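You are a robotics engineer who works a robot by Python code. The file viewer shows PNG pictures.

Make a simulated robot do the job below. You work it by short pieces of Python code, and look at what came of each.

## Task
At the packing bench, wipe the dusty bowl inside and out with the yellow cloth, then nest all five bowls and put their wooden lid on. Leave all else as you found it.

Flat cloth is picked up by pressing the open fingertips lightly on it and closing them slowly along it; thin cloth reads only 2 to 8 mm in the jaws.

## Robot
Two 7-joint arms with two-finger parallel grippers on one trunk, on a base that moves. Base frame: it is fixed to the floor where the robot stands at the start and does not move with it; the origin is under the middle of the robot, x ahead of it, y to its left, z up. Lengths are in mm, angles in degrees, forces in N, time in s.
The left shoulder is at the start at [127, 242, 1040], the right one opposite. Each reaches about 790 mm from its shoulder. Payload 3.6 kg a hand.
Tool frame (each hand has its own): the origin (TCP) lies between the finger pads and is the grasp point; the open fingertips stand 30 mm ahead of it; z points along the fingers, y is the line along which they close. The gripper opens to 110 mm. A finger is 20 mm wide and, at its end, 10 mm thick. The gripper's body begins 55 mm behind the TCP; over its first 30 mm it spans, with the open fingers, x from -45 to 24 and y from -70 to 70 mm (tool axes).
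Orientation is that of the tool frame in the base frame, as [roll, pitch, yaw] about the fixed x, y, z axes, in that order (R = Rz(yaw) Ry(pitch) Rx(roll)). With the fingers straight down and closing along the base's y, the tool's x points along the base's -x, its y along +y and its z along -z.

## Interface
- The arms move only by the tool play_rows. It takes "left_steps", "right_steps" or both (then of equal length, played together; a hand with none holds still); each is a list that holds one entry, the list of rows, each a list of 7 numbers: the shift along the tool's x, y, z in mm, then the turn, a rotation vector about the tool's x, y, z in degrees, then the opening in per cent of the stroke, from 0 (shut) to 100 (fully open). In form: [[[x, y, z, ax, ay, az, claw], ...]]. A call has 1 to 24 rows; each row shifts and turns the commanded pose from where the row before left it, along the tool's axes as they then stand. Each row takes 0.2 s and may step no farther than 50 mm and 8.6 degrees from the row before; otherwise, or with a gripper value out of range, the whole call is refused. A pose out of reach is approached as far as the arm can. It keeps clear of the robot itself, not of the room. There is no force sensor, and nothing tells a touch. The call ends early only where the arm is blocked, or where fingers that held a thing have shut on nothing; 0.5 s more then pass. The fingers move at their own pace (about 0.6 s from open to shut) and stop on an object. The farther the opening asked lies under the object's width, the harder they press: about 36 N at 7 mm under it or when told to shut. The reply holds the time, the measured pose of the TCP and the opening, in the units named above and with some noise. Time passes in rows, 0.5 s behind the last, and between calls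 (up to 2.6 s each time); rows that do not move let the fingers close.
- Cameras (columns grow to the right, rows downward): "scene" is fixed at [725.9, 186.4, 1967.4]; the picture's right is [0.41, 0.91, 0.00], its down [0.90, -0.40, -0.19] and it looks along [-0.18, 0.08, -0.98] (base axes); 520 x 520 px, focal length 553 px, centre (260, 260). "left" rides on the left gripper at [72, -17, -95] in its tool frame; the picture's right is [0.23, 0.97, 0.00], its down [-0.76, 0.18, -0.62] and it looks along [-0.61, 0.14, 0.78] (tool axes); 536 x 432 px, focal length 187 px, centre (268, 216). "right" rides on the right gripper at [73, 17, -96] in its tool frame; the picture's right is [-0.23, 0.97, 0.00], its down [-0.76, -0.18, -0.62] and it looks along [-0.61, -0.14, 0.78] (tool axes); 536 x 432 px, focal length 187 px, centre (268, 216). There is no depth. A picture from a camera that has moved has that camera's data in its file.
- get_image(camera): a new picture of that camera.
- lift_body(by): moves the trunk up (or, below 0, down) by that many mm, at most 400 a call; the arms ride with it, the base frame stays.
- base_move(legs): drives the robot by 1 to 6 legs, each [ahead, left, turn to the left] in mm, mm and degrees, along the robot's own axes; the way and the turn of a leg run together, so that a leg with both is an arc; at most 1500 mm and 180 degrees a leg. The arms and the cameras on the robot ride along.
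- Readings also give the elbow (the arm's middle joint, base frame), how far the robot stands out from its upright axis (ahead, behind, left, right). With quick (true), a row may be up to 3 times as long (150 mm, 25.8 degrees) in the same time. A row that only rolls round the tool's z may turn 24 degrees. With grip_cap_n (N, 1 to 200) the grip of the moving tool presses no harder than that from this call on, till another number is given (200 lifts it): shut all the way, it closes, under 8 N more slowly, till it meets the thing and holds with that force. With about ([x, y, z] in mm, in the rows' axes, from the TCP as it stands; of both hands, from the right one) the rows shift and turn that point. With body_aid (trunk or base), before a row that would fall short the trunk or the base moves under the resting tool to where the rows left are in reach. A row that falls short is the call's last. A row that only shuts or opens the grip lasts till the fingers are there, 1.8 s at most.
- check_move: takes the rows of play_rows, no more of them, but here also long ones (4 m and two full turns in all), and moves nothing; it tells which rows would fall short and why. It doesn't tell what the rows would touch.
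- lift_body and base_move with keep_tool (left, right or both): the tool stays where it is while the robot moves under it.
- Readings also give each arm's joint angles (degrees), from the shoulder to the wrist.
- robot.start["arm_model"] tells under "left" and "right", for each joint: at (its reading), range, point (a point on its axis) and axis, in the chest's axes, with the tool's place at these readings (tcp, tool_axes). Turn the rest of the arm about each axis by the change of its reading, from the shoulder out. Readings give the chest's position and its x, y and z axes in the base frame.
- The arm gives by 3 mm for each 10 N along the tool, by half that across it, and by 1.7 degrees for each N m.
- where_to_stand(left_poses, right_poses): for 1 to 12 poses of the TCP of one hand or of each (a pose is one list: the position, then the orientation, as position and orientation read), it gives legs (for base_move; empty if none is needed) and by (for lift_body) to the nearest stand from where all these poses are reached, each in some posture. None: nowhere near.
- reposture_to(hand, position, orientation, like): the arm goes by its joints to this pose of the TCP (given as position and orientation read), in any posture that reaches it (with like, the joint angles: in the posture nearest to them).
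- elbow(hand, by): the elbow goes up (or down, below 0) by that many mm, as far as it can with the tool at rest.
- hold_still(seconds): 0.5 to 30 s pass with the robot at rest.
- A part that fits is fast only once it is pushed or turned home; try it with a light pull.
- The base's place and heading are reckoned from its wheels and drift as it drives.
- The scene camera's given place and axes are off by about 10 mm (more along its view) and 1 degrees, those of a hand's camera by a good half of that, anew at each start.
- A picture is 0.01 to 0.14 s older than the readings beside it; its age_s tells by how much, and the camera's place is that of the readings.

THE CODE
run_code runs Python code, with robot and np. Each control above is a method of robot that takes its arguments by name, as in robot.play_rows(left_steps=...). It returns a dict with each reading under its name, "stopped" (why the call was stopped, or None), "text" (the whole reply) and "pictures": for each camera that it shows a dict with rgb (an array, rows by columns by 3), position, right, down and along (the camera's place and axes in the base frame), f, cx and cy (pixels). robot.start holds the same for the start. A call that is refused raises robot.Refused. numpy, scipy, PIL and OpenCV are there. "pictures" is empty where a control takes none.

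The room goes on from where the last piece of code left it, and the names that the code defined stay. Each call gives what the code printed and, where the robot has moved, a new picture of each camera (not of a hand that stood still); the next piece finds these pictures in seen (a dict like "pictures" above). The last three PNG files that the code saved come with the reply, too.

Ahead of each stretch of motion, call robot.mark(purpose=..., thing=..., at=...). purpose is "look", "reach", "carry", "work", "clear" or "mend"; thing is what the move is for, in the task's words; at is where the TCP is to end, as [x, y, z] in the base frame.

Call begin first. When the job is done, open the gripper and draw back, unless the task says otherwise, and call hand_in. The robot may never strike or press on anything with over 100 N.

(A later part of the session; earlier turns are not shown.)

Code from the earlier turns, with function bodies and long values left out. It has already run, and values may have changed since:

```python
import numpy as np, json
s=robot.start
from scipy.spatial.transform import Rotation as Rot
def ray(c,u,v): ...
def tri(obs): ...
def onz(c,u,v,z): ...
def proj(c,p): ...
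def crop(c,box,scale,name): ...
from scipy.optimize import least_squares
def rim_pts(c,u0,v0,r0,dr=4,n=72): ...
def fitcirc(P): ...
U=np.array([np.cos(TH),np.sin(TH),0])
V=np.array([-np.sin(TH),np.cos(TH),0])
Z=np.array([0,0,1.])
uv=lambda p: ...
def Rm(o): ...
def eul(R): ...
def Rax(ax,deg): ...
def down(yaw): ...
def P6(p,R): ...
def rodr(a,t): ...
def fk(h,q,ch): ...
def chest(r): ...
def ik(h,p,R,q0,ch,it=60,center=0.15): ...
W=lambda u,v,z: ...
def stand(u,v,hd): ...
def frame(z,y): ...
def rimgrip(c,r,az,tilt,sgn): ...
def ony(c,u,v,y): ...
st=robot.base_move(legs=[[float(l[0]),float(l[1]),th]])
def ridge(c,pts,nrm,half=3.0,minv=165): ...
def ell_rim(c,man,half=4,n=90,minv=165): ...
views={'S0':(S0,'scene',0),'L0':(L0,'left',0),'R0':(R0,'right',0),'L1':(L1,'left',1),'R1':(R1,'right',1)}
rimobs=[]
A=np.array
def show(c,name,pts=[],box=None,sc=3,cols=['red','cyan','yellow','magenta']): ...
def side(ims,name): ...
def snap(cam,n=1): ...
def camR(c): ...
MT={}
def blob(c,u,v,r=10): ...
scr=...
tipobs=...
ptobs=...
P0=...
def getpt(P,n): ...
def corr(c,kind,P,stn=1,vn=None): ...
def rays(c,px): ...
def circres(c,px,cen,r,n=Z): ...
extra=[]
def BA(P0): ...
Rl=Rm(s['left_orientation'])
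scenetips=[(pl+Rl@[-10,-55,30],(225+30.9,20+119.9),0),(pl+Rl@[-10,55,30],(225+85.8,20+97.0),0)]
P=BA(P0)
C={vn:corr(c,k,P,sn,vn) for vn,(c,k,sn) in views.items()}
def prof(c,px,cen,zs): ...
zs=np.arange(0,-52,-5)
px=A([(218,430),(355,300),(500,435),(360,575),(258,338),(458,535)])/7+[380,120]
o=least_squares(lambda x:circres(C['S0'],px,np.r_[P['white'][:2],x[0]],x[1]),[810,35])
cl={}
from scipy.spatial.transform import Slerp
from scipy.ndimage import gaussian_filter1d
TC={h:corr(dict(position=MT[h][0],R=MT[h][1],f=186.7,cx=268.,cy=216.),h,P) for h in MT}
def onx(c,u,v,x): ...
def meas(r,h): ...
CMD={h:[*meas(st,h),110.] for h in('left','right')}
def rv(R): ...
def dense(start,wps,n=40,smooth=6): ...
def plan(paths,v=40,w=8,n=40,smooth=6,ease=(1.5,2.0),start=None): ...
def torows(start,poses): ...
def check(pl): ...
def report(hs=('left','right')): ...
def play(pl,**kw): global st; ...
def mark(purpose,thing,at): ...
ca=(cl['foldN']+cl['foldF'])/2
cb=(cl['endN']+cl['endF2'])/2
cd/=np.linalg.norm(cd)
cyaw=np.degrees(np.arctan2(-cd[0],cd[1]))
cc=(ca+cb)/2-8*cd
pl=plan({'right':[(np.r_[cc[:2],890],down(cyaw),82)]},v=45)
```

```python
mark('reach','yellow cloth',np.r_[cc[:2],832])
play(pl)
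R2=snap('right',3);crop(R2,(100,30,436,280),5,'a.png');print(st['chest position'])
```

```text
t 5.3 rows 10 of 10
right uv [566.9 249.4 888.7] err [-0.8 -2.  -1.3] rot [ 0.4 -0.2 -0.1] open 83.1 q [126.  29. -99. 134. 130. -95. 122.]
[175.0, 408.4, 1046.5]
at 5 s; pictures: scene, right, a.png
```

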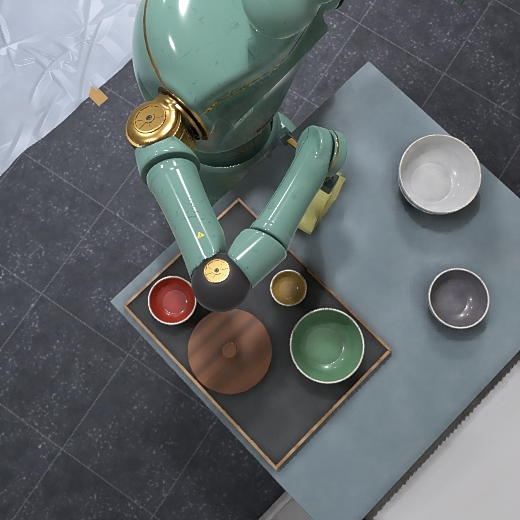

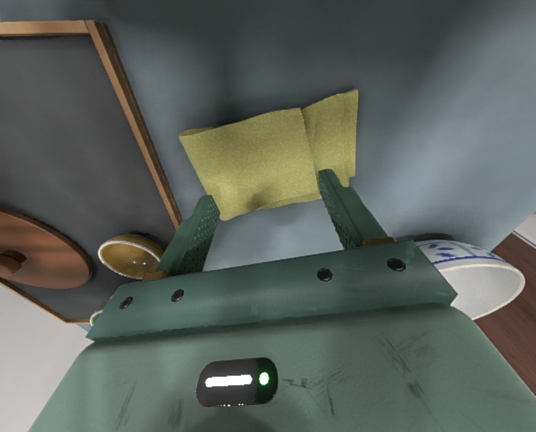

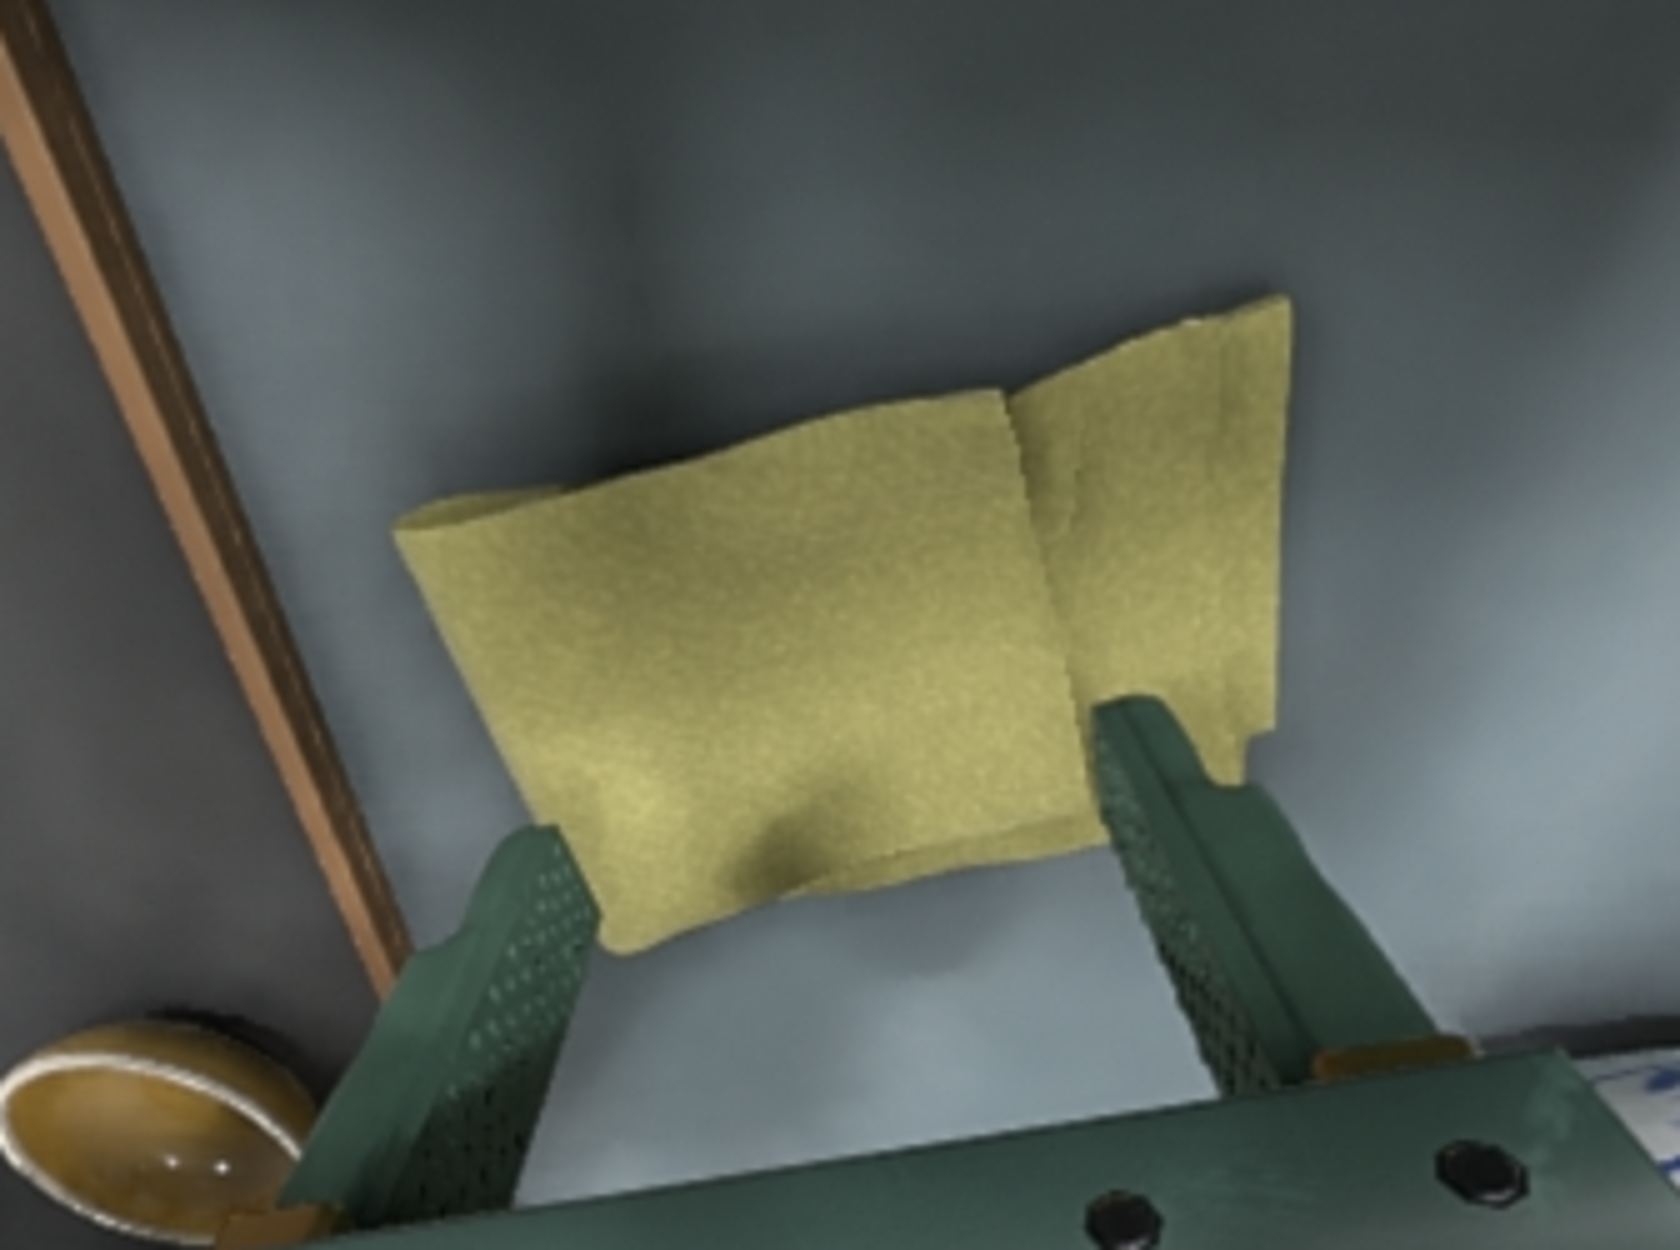

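```python
def circ3(cen,r,R=np.eye(3),n=90):
    t=np.linspace(0,2*np.pi,n,endpoint=False);return A(cen)+r*(np.outer(np.cos(t),R[:,0])+np.outer(np.sin(t),R[:,1]))
def auto_rim(cc_,cen,r,R=np.eye(3),half=4.5,minv=140,n=90):
    X=circ3(cen,r,R,n);ok=(X-cc_['position'])@cc_['along']>20
    p=proj(cc_,X);t=np.roll(p,-1,0)-np.roll(p,1,0);N=np.c_[t[:,1],-t[:,0]];N/=np.linalg.norm(N,axis=1)[:,None]
    return ridge(cc_,p[ok],N[ok],half,minv)
def addview(vn,c,kind,bowls,half=4.5):
    views[vn]=(c,kind,1);k=corr(c,kind,P);out=[]
    for b in bowls:
        px=auto_rim(k,P[b][:3],P[b][3],half=half);e=circres(k,px,P[b][:3],P[b][3]);px=px[np.abs(e)<2.5];print(b,len(px),np.abs(e).mean().round(2));rimobs.append((vn,b,px));out.append(px)
    return out
o=addview('R2',R2,'right',['yellow','white'])
ptobs+=[('R2','tray1',(95.5,20.5))]
for n,a,b,c in [('foldN',(122,655),(180,460),(392,530)),('endN',(510,103),(960,187),(1290,294)),('endF1',(822,288),(1058,547),(1275,728)),('topN',(403,258),(715,300),(1003,389))]:
    P[n]=cl[n];ptobs+=[('S0',n,(260+a[0]/10,145+a[1]/10)),('L0',n,(210+b[0]/10,130+b[1]/10)),('R2',n,(100+c[0]/5,30+c[1]/5))]
P=BA(P)
p,R=meas(st,'right')
for n in('foldN','endN','endF1','topN'):print(n,(R.T@(P[n]-p)).round(1))
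k=corr(R2,'right',P);print('topF',(R.T@(onz(k,100+1090/5,30+812/5,810)-p)).round(1))
show(R2,'a.png',o+[proj(k,[p+R@[x,y,80] for x in(-10,10) for y in(-50,-41,41,50)])],(0,0,536,330),3.4);
```

```text
yellow 51 0.44
white 35 0.8
scene [ 14.49 -12.88  -7.41  -1.16  -0.31  -0.22] +- [4.2 4.6 2.2 0.2 0.2 0.1]
left [ -1.19  -1.31 -10.91  -0.15   0.19  -0.51] +- [0.2 0.4 0.6 0.1 0.1 0.1]
right [ 2.97 -1.02 -2.31  0.14 -0.16  0.52] +- [0.2 0.4 0.6 0.1 0.1 0.1]
st0 [-5.37 -2.54 -0.27] +- [1.4 1.4 0.1]
tip [ 0.95 29.95] +- [0.  0.5]
scr [ 22.57  24.95  45.44 -62.43] +- [0.5 0.2 0.4 0.7]
white [521.17 698.82 865.85  84.21] +- [0.6 0.7 0.8 0.2]
blue [772.21 621.43 845.46  60.49] +- [0.9 0.8 1.  0.2]
green [750.2  331.96 862.13  72.64] +- [0.7 0.6 1.2 0.3]
red [539.53  81.38 843.51  48.57] +- [0.8 0.8 1.  0.2]
yellow [611.32 311.51 833.58  36.52] +- [0.6 0.5 0.8 0.1]
tabL [200.62 701.6 ] +- [0.8 0.9]
tabR [482.23 -46.85] +- [1.3 1.5]
zt [794.9] +- [1.3]
tray1 [384.52 296.61] +- [0.6 1. ]
tray2 [504.01 -22.81] +- [1.3 1.7]
ztr [810.19] +- [1.6]
knob [680.14 148.37 834.29] +- [0.8 1.5 3.4]
foldN [440.6  350.92 810.27] +- [0.9 0.8 2. ]
endN [357.51 481.25 803.86] +- [0.6 1.2 2.7]
endF1 [423.35 528.28 799.14] +- [0.9 1.3 2.3]
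topN [383.93 442.14 814.67] +- [0.7 0.9 2.8]
{'prior': 4.1, 'n': 2.3, 'S0white': 1.4, 'S0blue': 0.6, 'S0green': 0.7, 'S0red': 0.8, 'S0yellow': 0.8, 'R1green': 1.0, 'R1yellow': 0.9, 'R1blue': 0.9, 'L1blue': 1.1, 'L1white': 3.5, 'L0red': 0.8, 'L0yellow': 0.8, 'L0white': 3.3, 'R2yellow': 2.0, 'R2white': 3.2, 'S0tabL': 0.4, 'L0tabL': 1.2, 'L1tabL': 1.2, 'S0tabR': 0.6, 'L0tabR': 0.7, 'S0tray1': 1.7, 'L0tray1': 2.0, 'S0tray2': 1.5, 'L0tray2': 1.2, 'S0knob': 0.4, 'R1knob': 0.1, 'R2tray1': 0.2, 'S0foldN': 0.2, 'L0foldN': 0.3, 'R2foldN': 0.1, 'S0endN': 0.6, 'L0endN': 0.3, 'R2endN': 0.1, 'S0endF1': 0.2, 'L0endF1': 0.6, 'R2endF1': 0.3, 'S0topN': 0.7, 'L0topN': 0.1, 'R2topN': 0.3, 'tipleft': 1.2, 'scrleft': 1.3, 'tipright': 0.6, 'scrright': 0.6, 'stip0': 1.4, 'stip1': 0.6}
foldN [ 47.3 -66.6  78.7]
endN [45.  88.  84.1]
endF1 [-35.9  91.   89.1]
topN [44.4 40.7 73.6]
topF [-40.4  49.   78.5]
at 5 s; pictures: a.png
```

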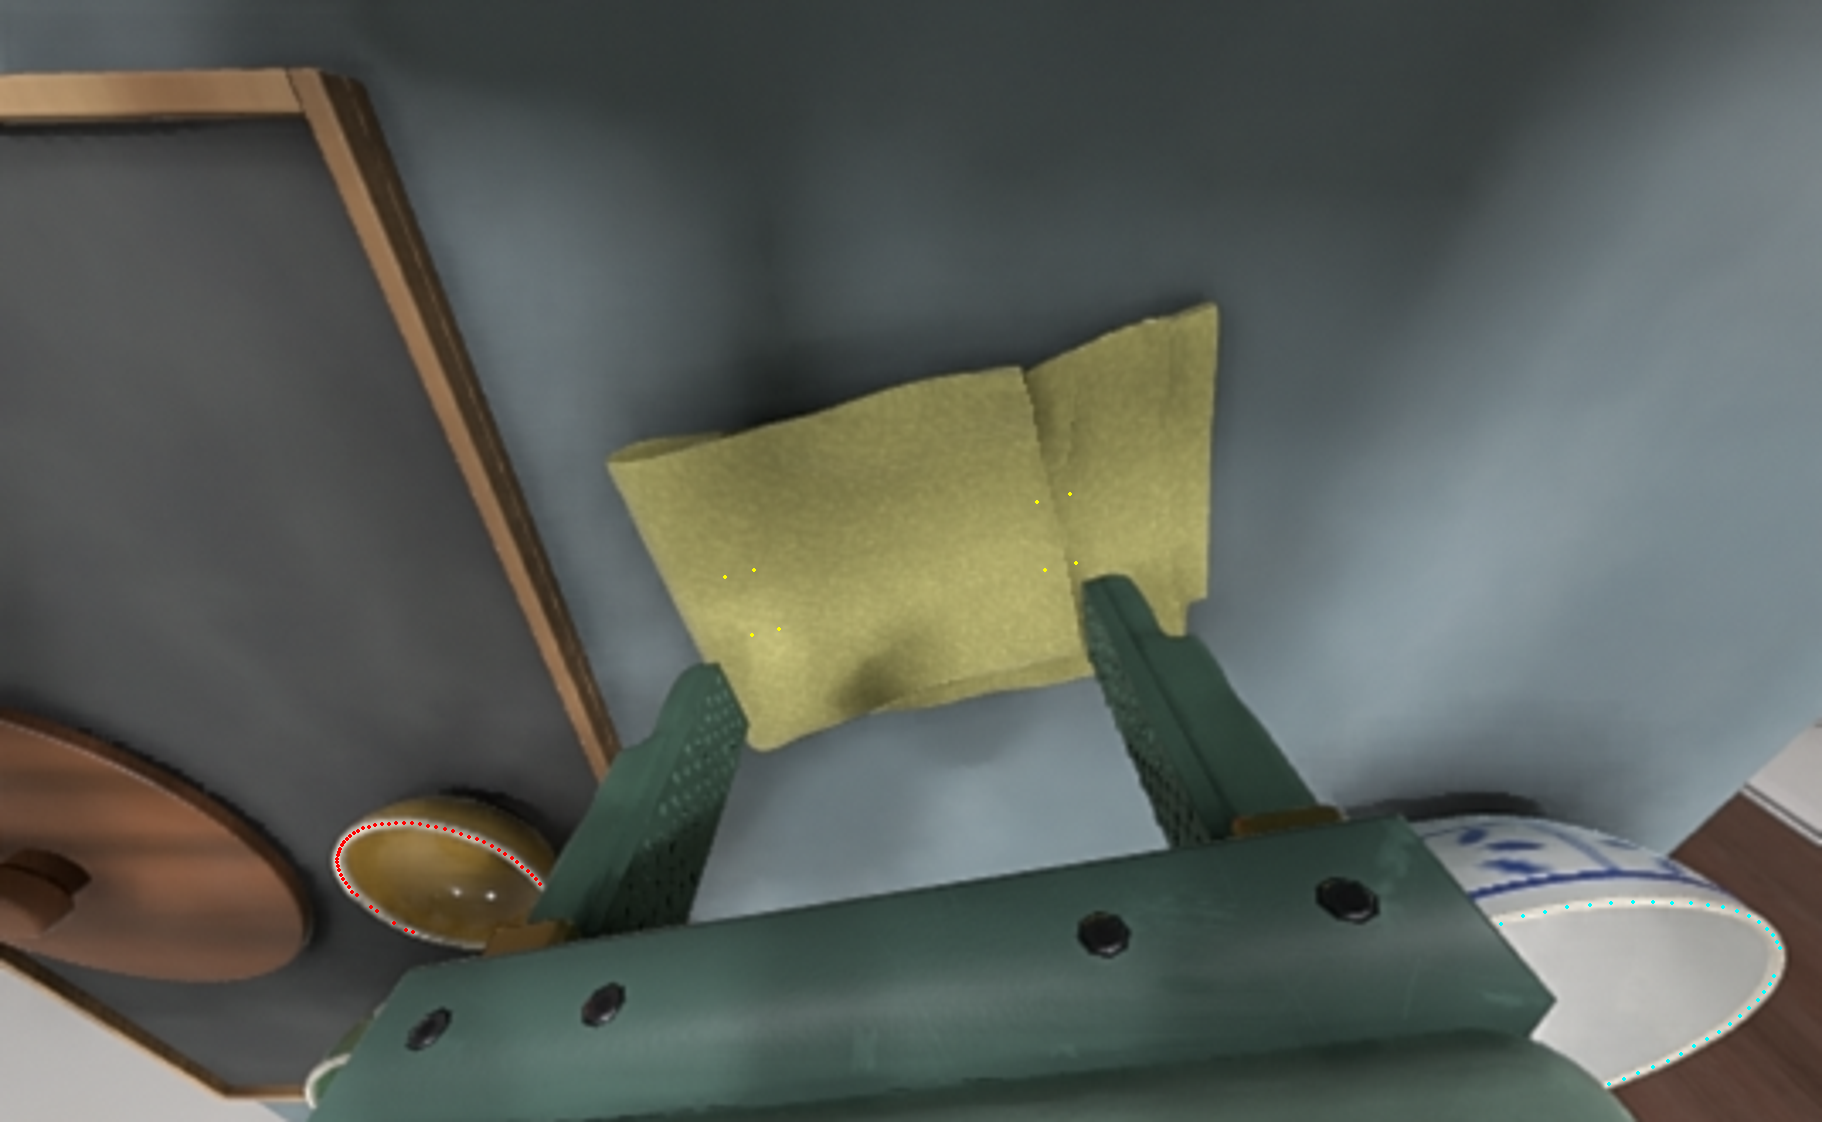

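```python
cg=np.r_[cc[:2],832.]
play(plan({'right':[(cg,down(cyaw),78)]},v=22,ease=(1,3)))
R3=snap('right',1);crop(R3,(100,30,436,280),4,'a.png');
```

```text
t 6.7 rows 5 of 5
right uv [567.6 250.4 832.7] err [-0.5 -0.8  0.7] rot [ 0.  -0.1  0. ] open 78.7 q [ 117.   28. -103.  135.  118.  -93.  124.]
at 7 s; pictures: scene, right, a.png
```

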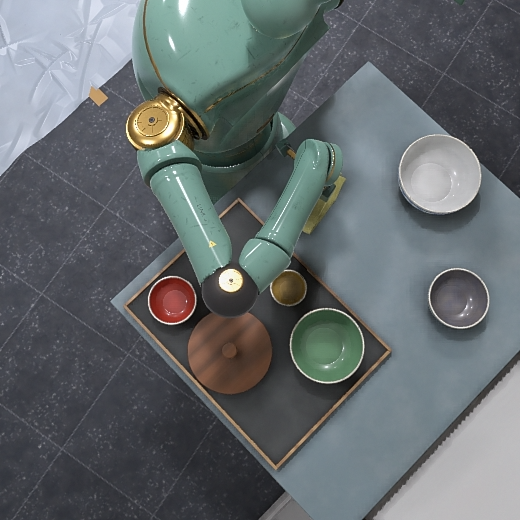

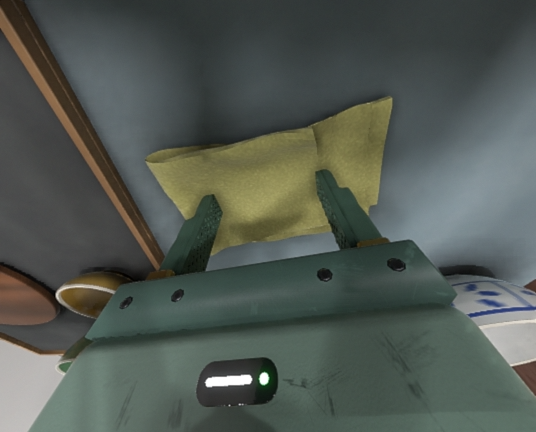

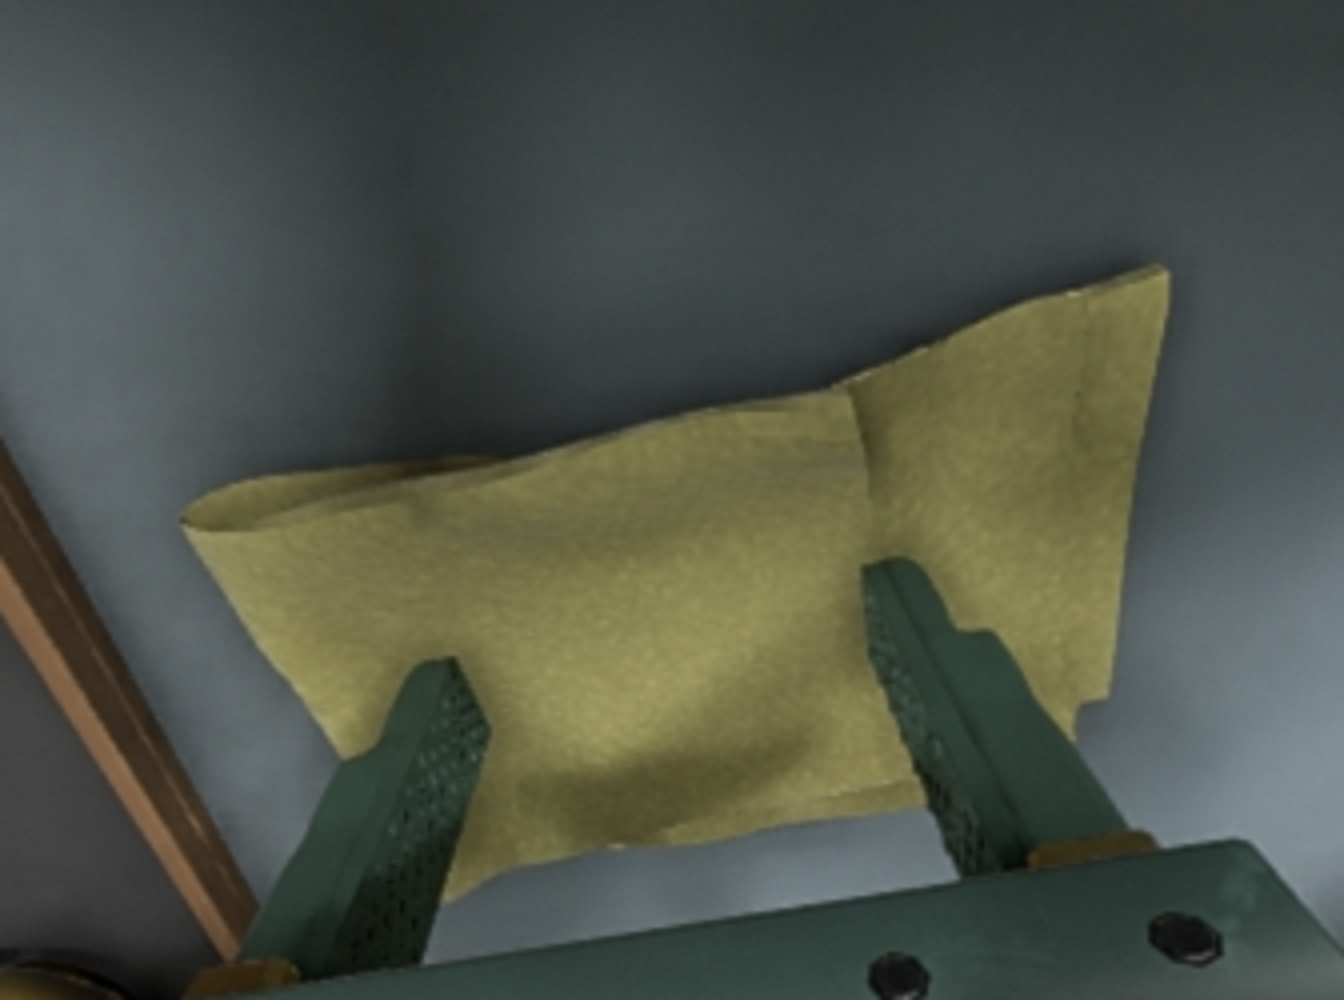

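```python
cg=np.r_[cc[:2],830.];Rc=down(cyaw)
ps=[(cg,Rc,78)]+[(cg+Z*0.02*(i+1),Rc,o) for i,o in enumerate(np.linspace(70,0,10))]+[(cg+Z*.2,Rc,0)]
play({'right':ps})
R3=snap('right',1);crop(R3,(100,30,436,280),4,'a.png');
```

```text
t 14.2 rows 12 of 12
right uv [566.5 251.  833.8] err [-1.7 -0.6  3.6] rot [-0.2 -0.2  0.1] open 8.7 q [ 117.   28. -103.  135.  118.  -93.  124.]
at 14 s; pictures: scene, right, a.png
```

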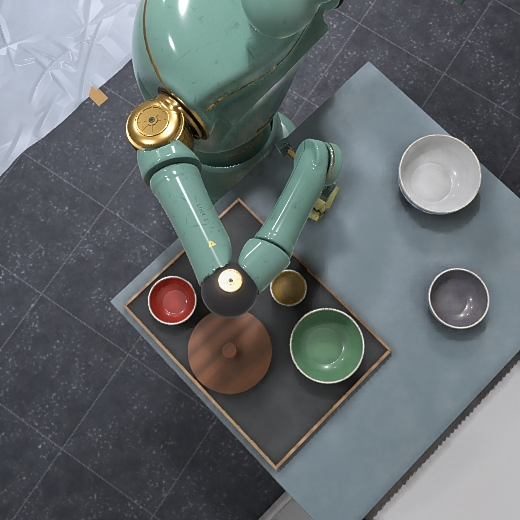

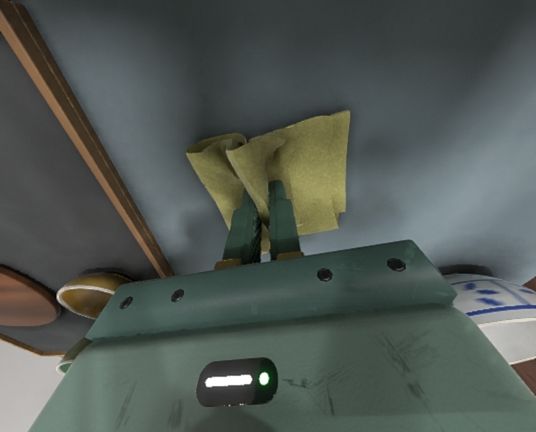

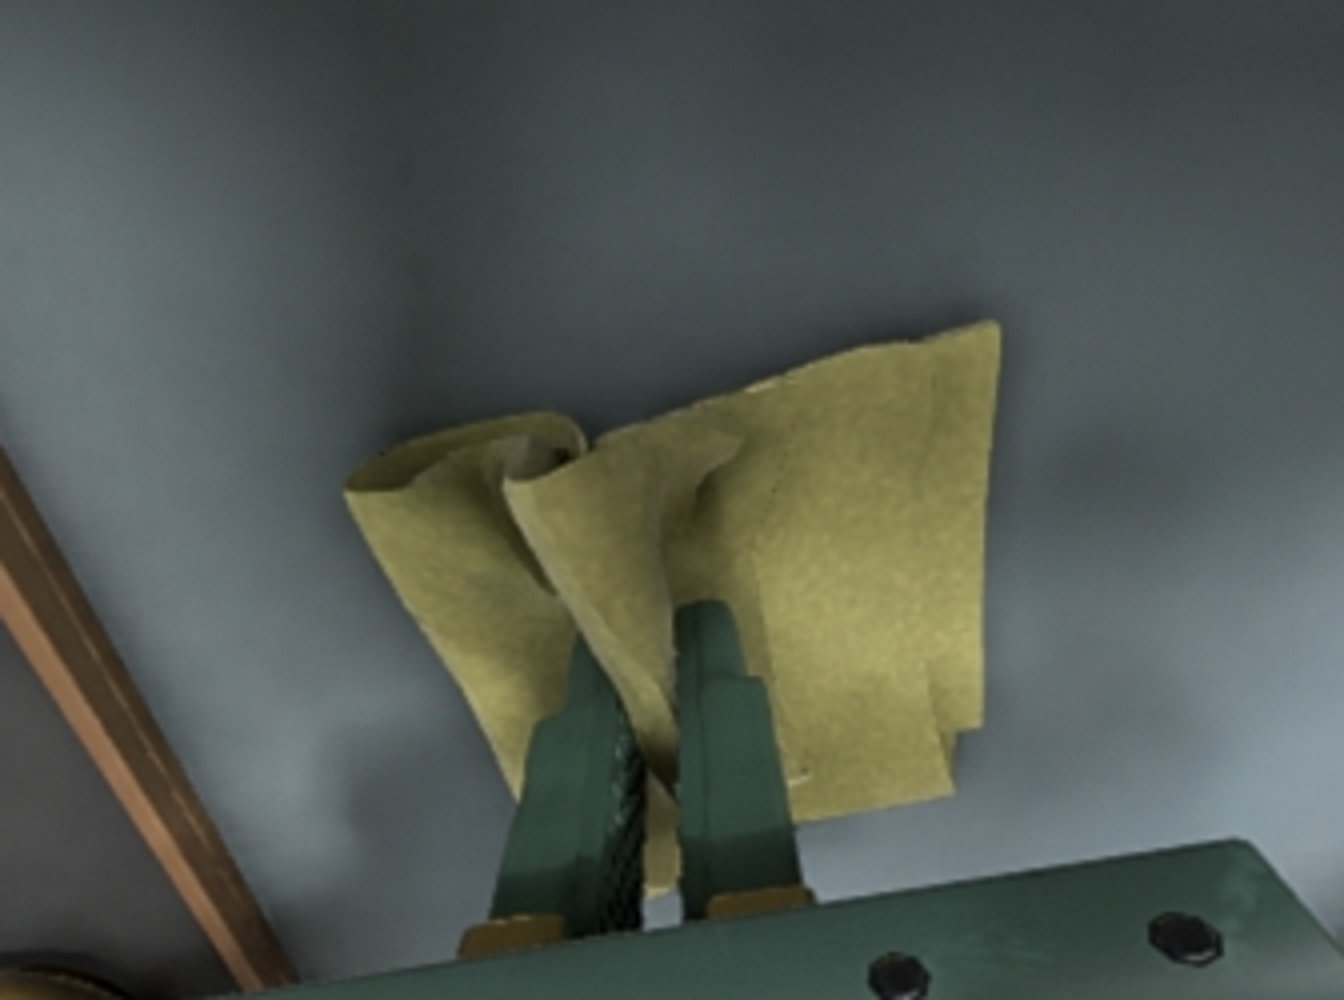

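```python
E=lambda az:np.cos(np.radians(az))*U+np.sin(np.radians(az))*V
pw=W(660,215,950);Rw=down(20.6+50)
mark('carry','yellow cloth',pw)
pl=plan({'right':[(cg+Z*70,Rc,0),(pw,Rw,0)]},v=30,smooth=10);check(pl)
play(pl)
R3=snap('right',1);crop(R3,(100,30,436,280),4,'a.png');L3=snap('left',1);crop(L3,(0,100,200,300),5,'b.png')
def rimgrip(cen,r,az,tilt,depth,sgn=1):
    e=E(az);t=np.radians(tilt);R=frame(-Z*np.cos(t)-e*np.sin(t),sgn*e);return A(cen)+e*r-R[:,2]*(30-depth),R
ch=chest(st)
for az in(110,125,140):
    p,R=rimgrip(P['blue'][:3],60.5,az,11,-50);print(az,p,ik('left',p,R,s['right_joint angles'],ch))
```

```text
8 rows; every row is in reach
t 16.5 rows 8 of 8
right uv [660.1 215.4 950.2] err [-0.1  0.4  0.2] rot [ 0.2 -0.2  0. ] open 7.2 q [ 124.   37.  -89.  118.  144. -114.   72.]
110 [722.90534885 678.95540426 923.98672241] (array([ 113.07011898,  -15.45411427,  -45.53956078,    4.        ,   91.18288599, -110.60541153,   72.14324334]), np.float64(9.561291513520894), np.float64(1.2117741945940799), array([ 403.18977308,  659.31431417, 1088.91272033]))
125 [709.69658211 664.23399315 923.98672241] (array([ 108.41489105,   -4.04959305,  -67.63522423,   33.31969636,  112.86844875, -113.17258729,  105.19303891]), np.float64(2.5036928884157122e-12), np.float64(2.391438845281802e-13), array([ 397.32677174,  715.93873218, 1055.89768384]))
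140 [700.74807474 646.59552156 923.98672241] (array([ 109.86398968,   -0.3345438 ,  -76.65939227,   44.87073961,  117.03877186, -109.5129581 ,  126.98364504]), np.float64(1.6077746776921858e-13), np.float64(1.3830570082856001e-14), array([ 391.84328818,  733.98905906, 1059.42745538]))
at 17 s; pictures: scene, right, a.png, b.png
```

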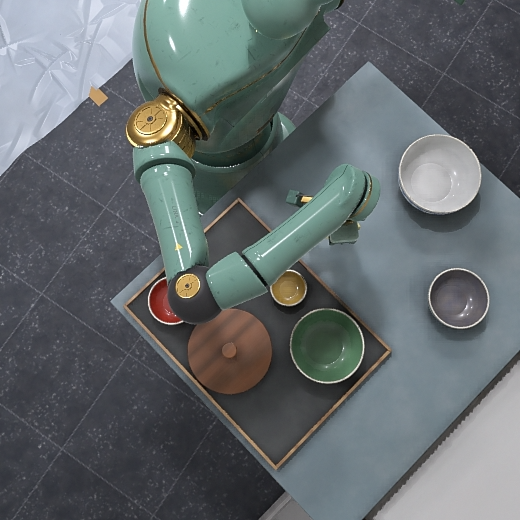

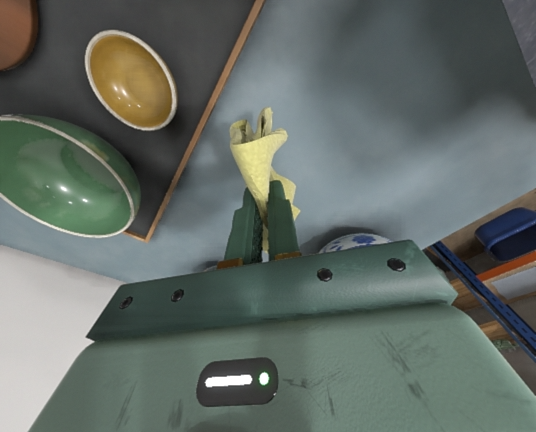

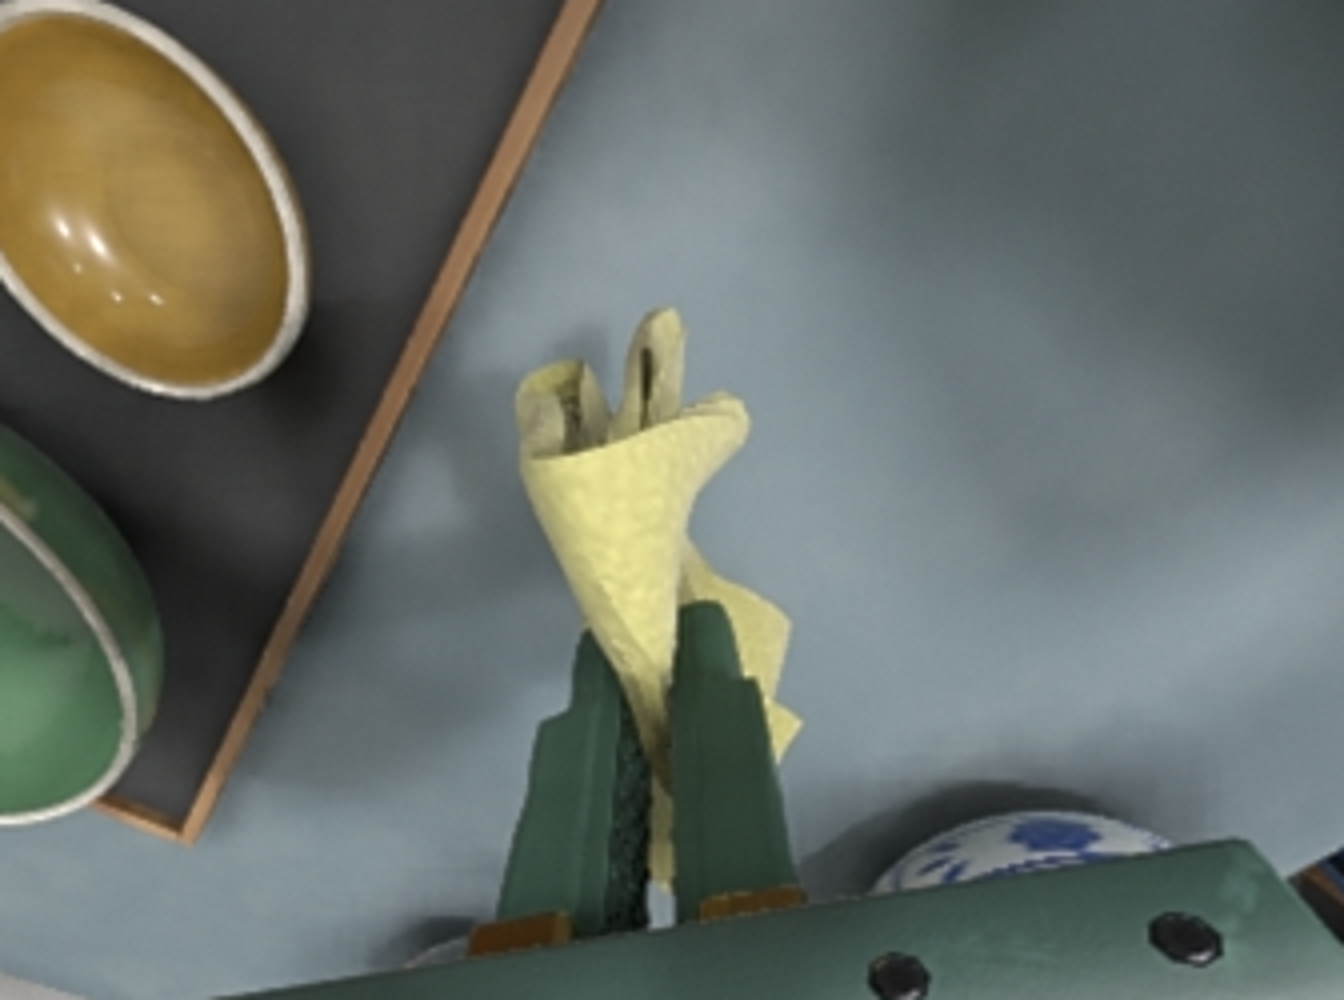

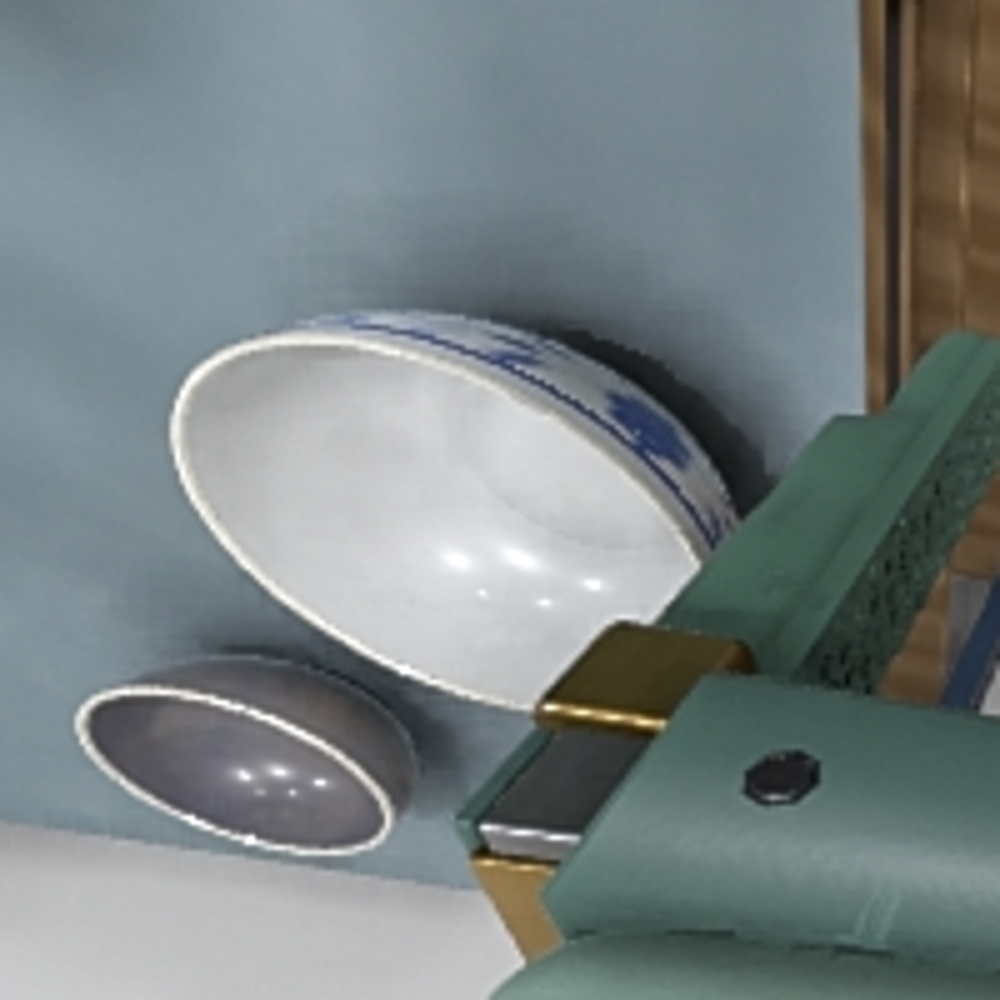

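```python
o=addview('R3',R3,'right',['yellow','green'])
p,R=rimgrip(P['blue'][:3],60.5,135,16,-88);q,ep,er,el=ik('left',p,R,s['right_joint angles'],ch);print(p,q,ep)
mark('reach','dusty bowl',rimgrip(P['blue'][:3],60.5,135,11,22)[0])
st=robot.reposture_to(hand='left',position=[float(x) for x in p],orientation=[float(x) for x in eul(R)],like=[float(x) for x in q])
CMD['left']=[p,R,110.];print(st['text']);report()
```

```text
yellow 90 0.88
green 58 0.27
[687.49453801 659.85855204 958.88542786] [ 112.68391102    7.76465802  -77.4932947    56.34508126  120.43180363 -106.40066436  124.5159568 ] 1.9691137908567693e-13
t: 21.2
left_position: [688.8, 660.2, 958.6]
left_orientation: [-164.1, 0.0, -114.3]
left_opening: 109.9
left_joint angles: [112.0, 7.6, -76.1, 56.4, 119.6, -107.5, 125.1]
left_elbow: [373.8, 773.6, 1071.3]
right_position: [542.0, 433.8, 949.8]
right_orientation: [-180.0, 0.1, -109.5]
right_opening: 7.2
right_joint angles: [123.7, 36.5, -89.1, 117.5, 144.1, -114.2, 72.3]
right_elbow: [590.2, 145.8, 1115.3]
trunk travel left (down, up): [-159.0, 604.0]
robot x, y, heading: [75.3, 365.8, 23.6]
stands out: [735.0, 312.0, 329.0, 464.0]
chest position: [174.9, 405.9, 1046.2]
chest axes: [[0.8738, 0.3815, -0.3015], [-0.4, 0.9165, 0.0002], [0.2764, 0.1205, 0.9535]]
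left uv [877.  375.6 958.6] err [ 1.3  0.3 -0.3] rot [-0.1 -0.  -0.1] open 109.9 q [ 112.    8.  -76.   56.  120. -108.  125.]
right uv [660.  215.4 949.8] err [-0.2  0.3 -0.2] rot [ 0.  -0.1  0.1] open 7.2 q [ 124.   36.  -89.  118.  144. -114.   72.]
at 21 s; pictures: scene, left
```

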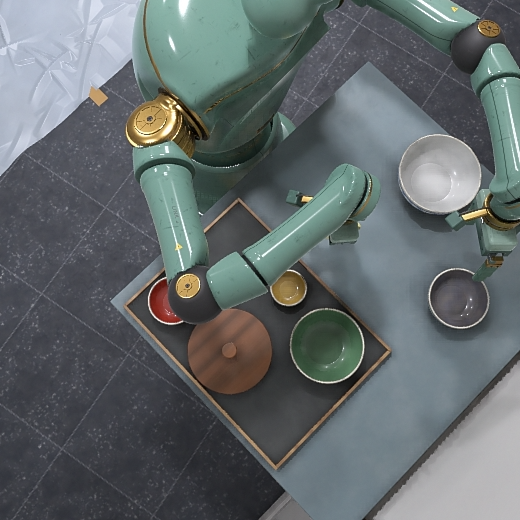

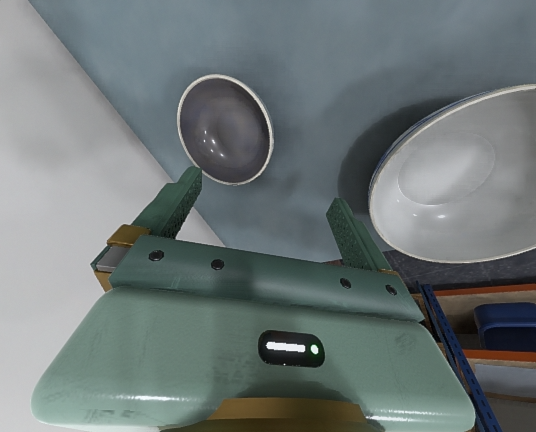

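```python
L4=snap('left',3)
o=addview('L4',L4,'left',['blue','white'])
P=BA(P)
k=corr(L4,'left',P)
show(L4,'a.png',[proj(k,circ3(P['blue'][:3],P['blue'][3]+d,n=40)) for d in(-2,2)]+[proj(k,circ3(P['blue'][:3]-Z*43,31,n=30))],(165,60,290,200),9);
```

```text
blue 85 0.49
white 47 0.27
scene [ 13.21 -13.78  -6.15  -1.18  -0.24  -0.23] +- [3.7 4.1 1.9 0.2 0.2 0.1]
left [ -1.08  -1.1  -10.96  -0.06   0.17  -0.52] +- [0.2 0.4 0.6 0.1 0.1 0.1]
right [ 2.82 -0.86 -2.38  0.2  -0.12  0.5 ] +- [0.2 0.4 0.5 0.1 0.1 0.1]
st0 [-5.13 -2.55 -0.24] +- [1.2 1.2 0.1]
tip [ 0.95 29.97] +- [0.  0.5]
scr [ 22.75  24.85  45.26 -62.66] +- [0.5 0.2 0.4 0.6]
white [520.91 698.57 865.89  84.37] +- [0.4 0.5 0.7 0.2]
blue [771.46 621.54 845.74  60.4 ] +- [0.6 0.6 0.8 0.1]
green [749.44 331.9  863.33  72.39] +- [0.6 0.5 0.8 0.2]
red [539.12  81.83 843.94  48.51] +- [0.7 0.8 1.  0.2]
yellow [610.8  311.73 833.69  36.54] +- [0.5 0.4 0.8 0.1]
tabL [200.31 701.35] +- [0.8 0.8]
tabR [481.85 -46.36] +- [1.3 1.4]
zt [795.37] +- [1.2]
tray1 [384.29 296.76] +- [0.6 1. ]
tray2 [503.63 -22.27] +- [1.2 1.7]
ztr [810.76] +- [1.6]
knob [679.73 148.78 835.07] +- [0.7 1.5 3.4]
foldN [440.24 350.96 810.64] +- [0.9 0.7 1.9]
endN [357.18 481.24 803.7 ] +- [0.6 1.1 2.7]
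endF1 [423.04 528.33 798.98] +- [0.8 1.3 2.3]
topN [383.65 442.06 814.7 ] +- [0.6 0.8 2.9]
{'prior': 4.0, 'n': 2.8, 'S0white': 1.6, 'S0blue': 1.1, 'S0green': 0.9, 'S0red': 0.8, 'S0yellow': 0.7, 'R1green': 1.2, 'R1yellow': 1.0, 'R1blue': 1.3, 'L1blue': 1.6, 'L1white': 3.6, 'L0red': 0.7, 'L0yellow': 0.9, 'L0white': 3.1, 'R2yellow': 2.0, 'R2white': 3.4, 'R3yellow': 1.6, 'R3green': 1.7, 'L4blue': 1.5, 'L4white': 2.4, 'S0tabL': 0.1, 'L0tabL': 1.2, 'L1tabL': 1.4, 'S0tabR': 0.6, 'L0tabR': 0.8, 'S0tray1': 1.7, 'L0tray1': 2.1, 'S0tray2': 1.6, 'L0tray2': 1.3, 'S0knob': 0.6, 'R1knob': 0.2, 'R2tray1': 0.2, 'S0foldN': 0.1, 'L0foldN': 0.2, 'R2foldN': 0.1, 'S0endN': 0.7, 'L0endN': 0.3, 'R2endN': 0.2, 'S0endF1': 0.2, 'L0endF1': 0.6, 'R2endF1': 0.3, 'S0topN': 0.8, 'L0topN': 0.3, 'R2topN': 0.4, 'tipleft': 1.3, 'scrleft': 1.5, 'tipright': 0.5, 'scrright': 0.4, 'stip0': 1.3, 'stip1': 0.5}
at 21 s; pictures: a.png
```

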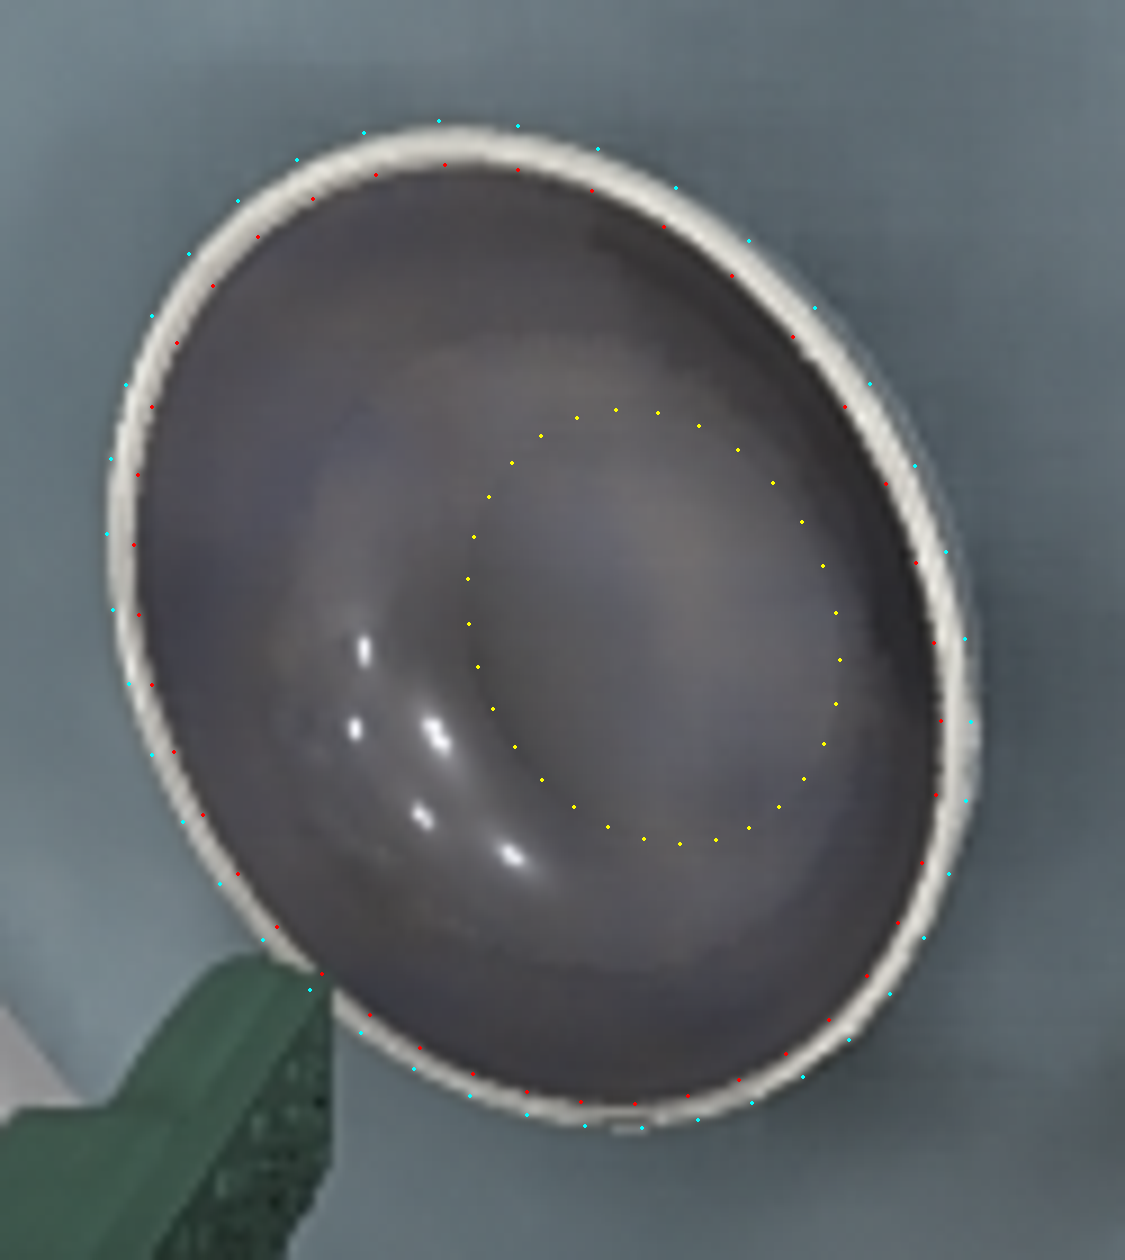

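```python
pg,Rg=rimgrip(P['blue'][:3],60.8,135,14,24)
pl=plan({'left':[(pg-Rg[:,2]*40,Rg,30),(pg,Rg,26)]},v=28,ease=(1,3));check(pl)
pl['left']+=[(pg,Rg,0)]
play(pl)
L5=snap('left',2);R5=snap('right',1);crop(L5,(60,20,400,280),4.5,'a.png');
```

```text
6 rows; every row is in reach
t 23.2 rows 7 of 7
left uv [896.3 354.5 852.5] err [-0.5 -0.1  0.9] rot [-0.1 -0.1  0.1] open 3.0 q [102.   0. -78.  44. 108. -97. 115.]
at 23 s; pictures: scene, left, a.png
```

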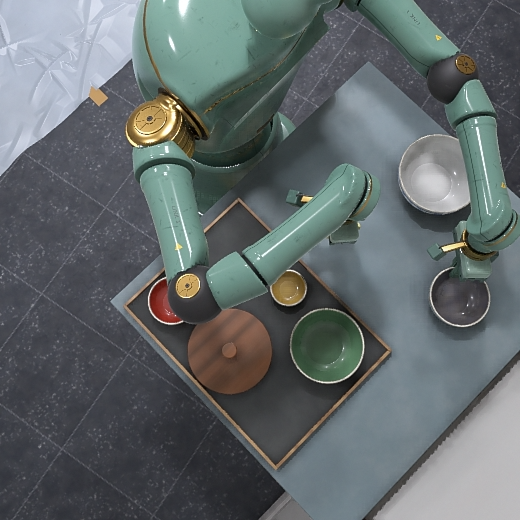

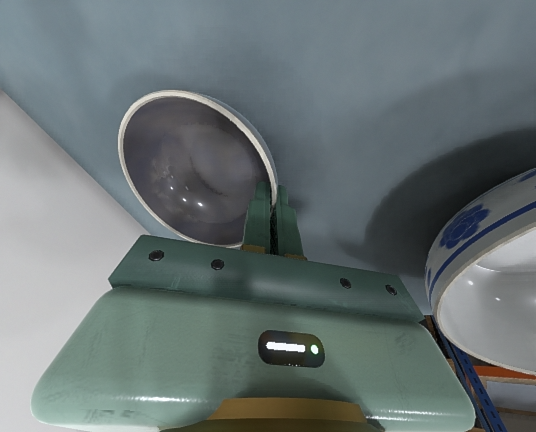

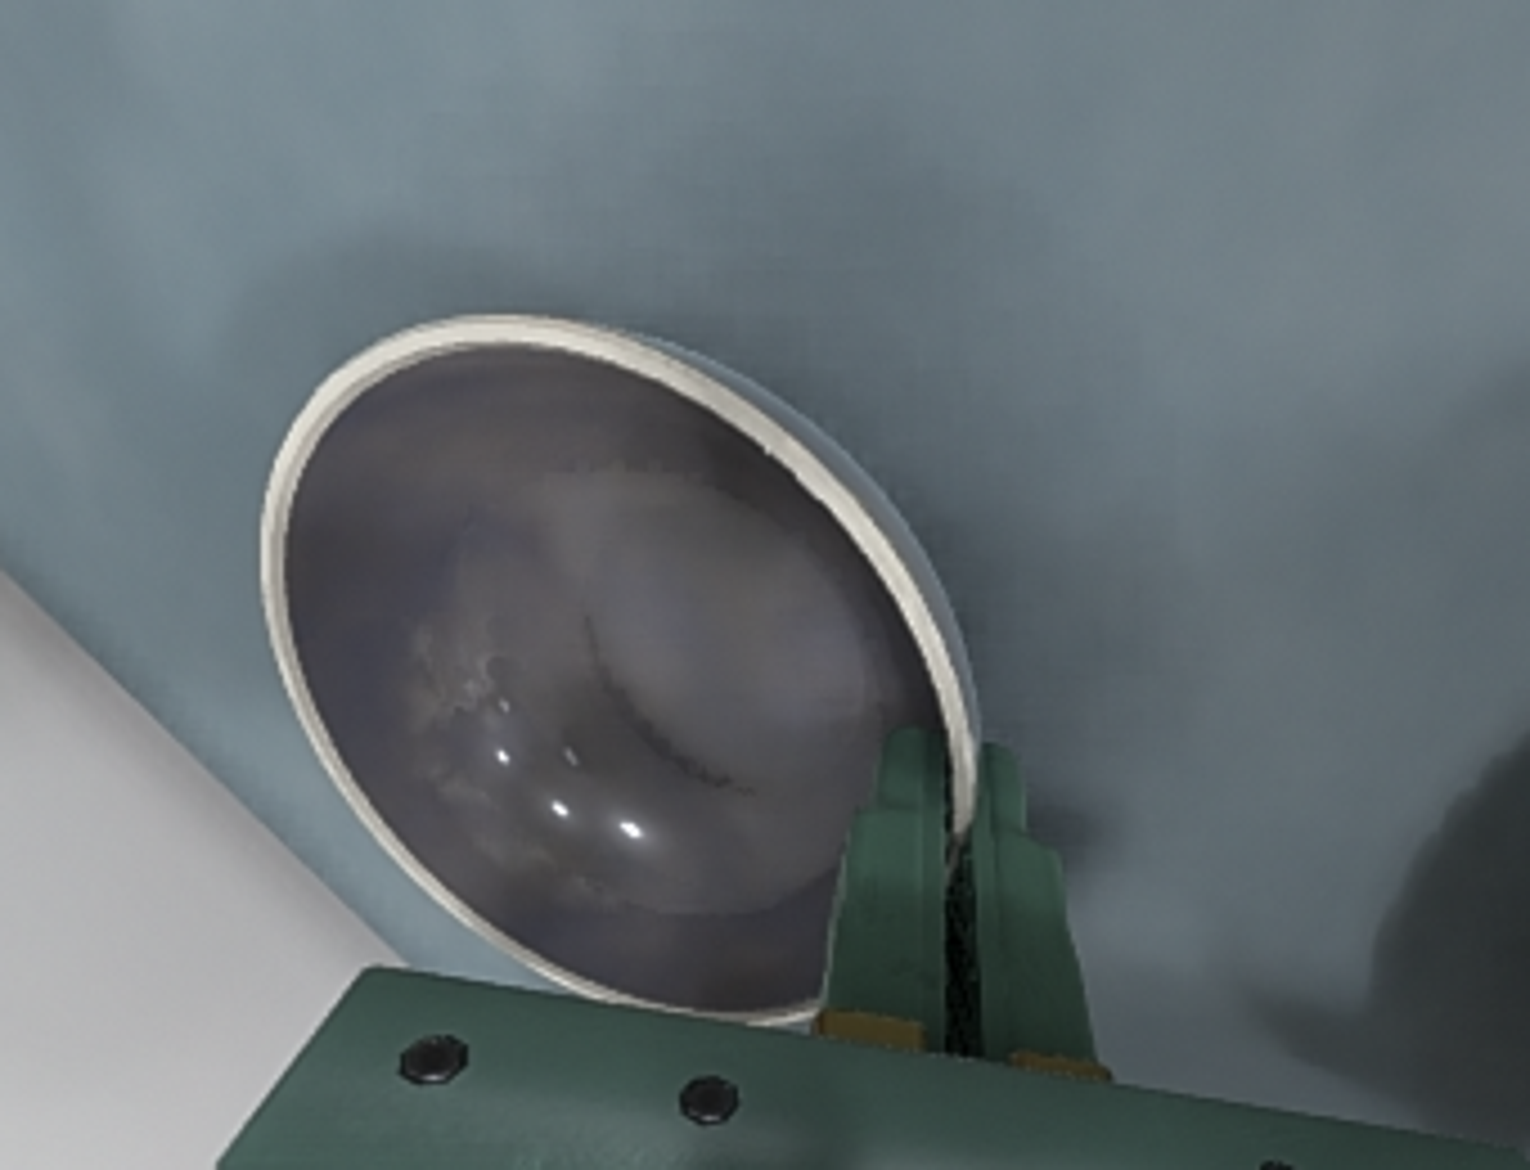

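```python
def held(h,c,r,cen,n,halfs=(9,6,6),verbose=True,minv=120):
    k=dict(TC[h]);k['f32']=c['f32'];k['rgb']=c['rgb'];cen=A(cen,float);n=A(n,float)
    for half in halfs:
        Rb=frame(n,[1,0,0]);px=auto_rim(k,cen,r,Rb,half=half,minv=minv,n=120)
        nn=lambda x:(n+Rb[:,0]*x[3]/100+Rb[:,1]*x[4]/100)/np.linalg.norm(n+Rb[:,0]*x[3]/100+Rb[:,1]*x[4]/100)
        o=least_squares(lambda x:circres(k,px,x[:3],r,nn(x)),np.r_[cen,0,0],loss='cauchy',f_scale=0.7);cen,n=o.x[:3],nn(o.x)
    e=A([0,0,6.])-cen;e-=n*(e@n);rr=np.linalg.norm(e);e/=rr;Rb=np.c_[e,np.cross(n,e),n]
    if verbose:print('held: centre',cen.round(1),'tilt',np.degrees(np.arctan2(-n[1],-n[2])).round(1),'side',np.degrees(np.arcsin(n[0])).round(1),'rim at',(cen+e*r).round(1),'n',len(px),'res',np.median(np.abs(o.fun)).round(2))
    return cen,Rb
HB0=(Rg.T@(P['blue'][:3]-pg),Rg.T@Z);print(HB0)
HB=held('left',L5,60.3,*HB0)
```

```text
(array([ -0.        , -58.99398016,  20.70885125]), array([ 0.        , -0.2419219 , -0.97029573]))
held: centre [ -3.  -56.5  19.7] tilt 13.3 side -0.4 rim at [0.1 2.1 5.8] n 95 res 0.11
at 23 s; pictures: none, as the robot has not moved
```

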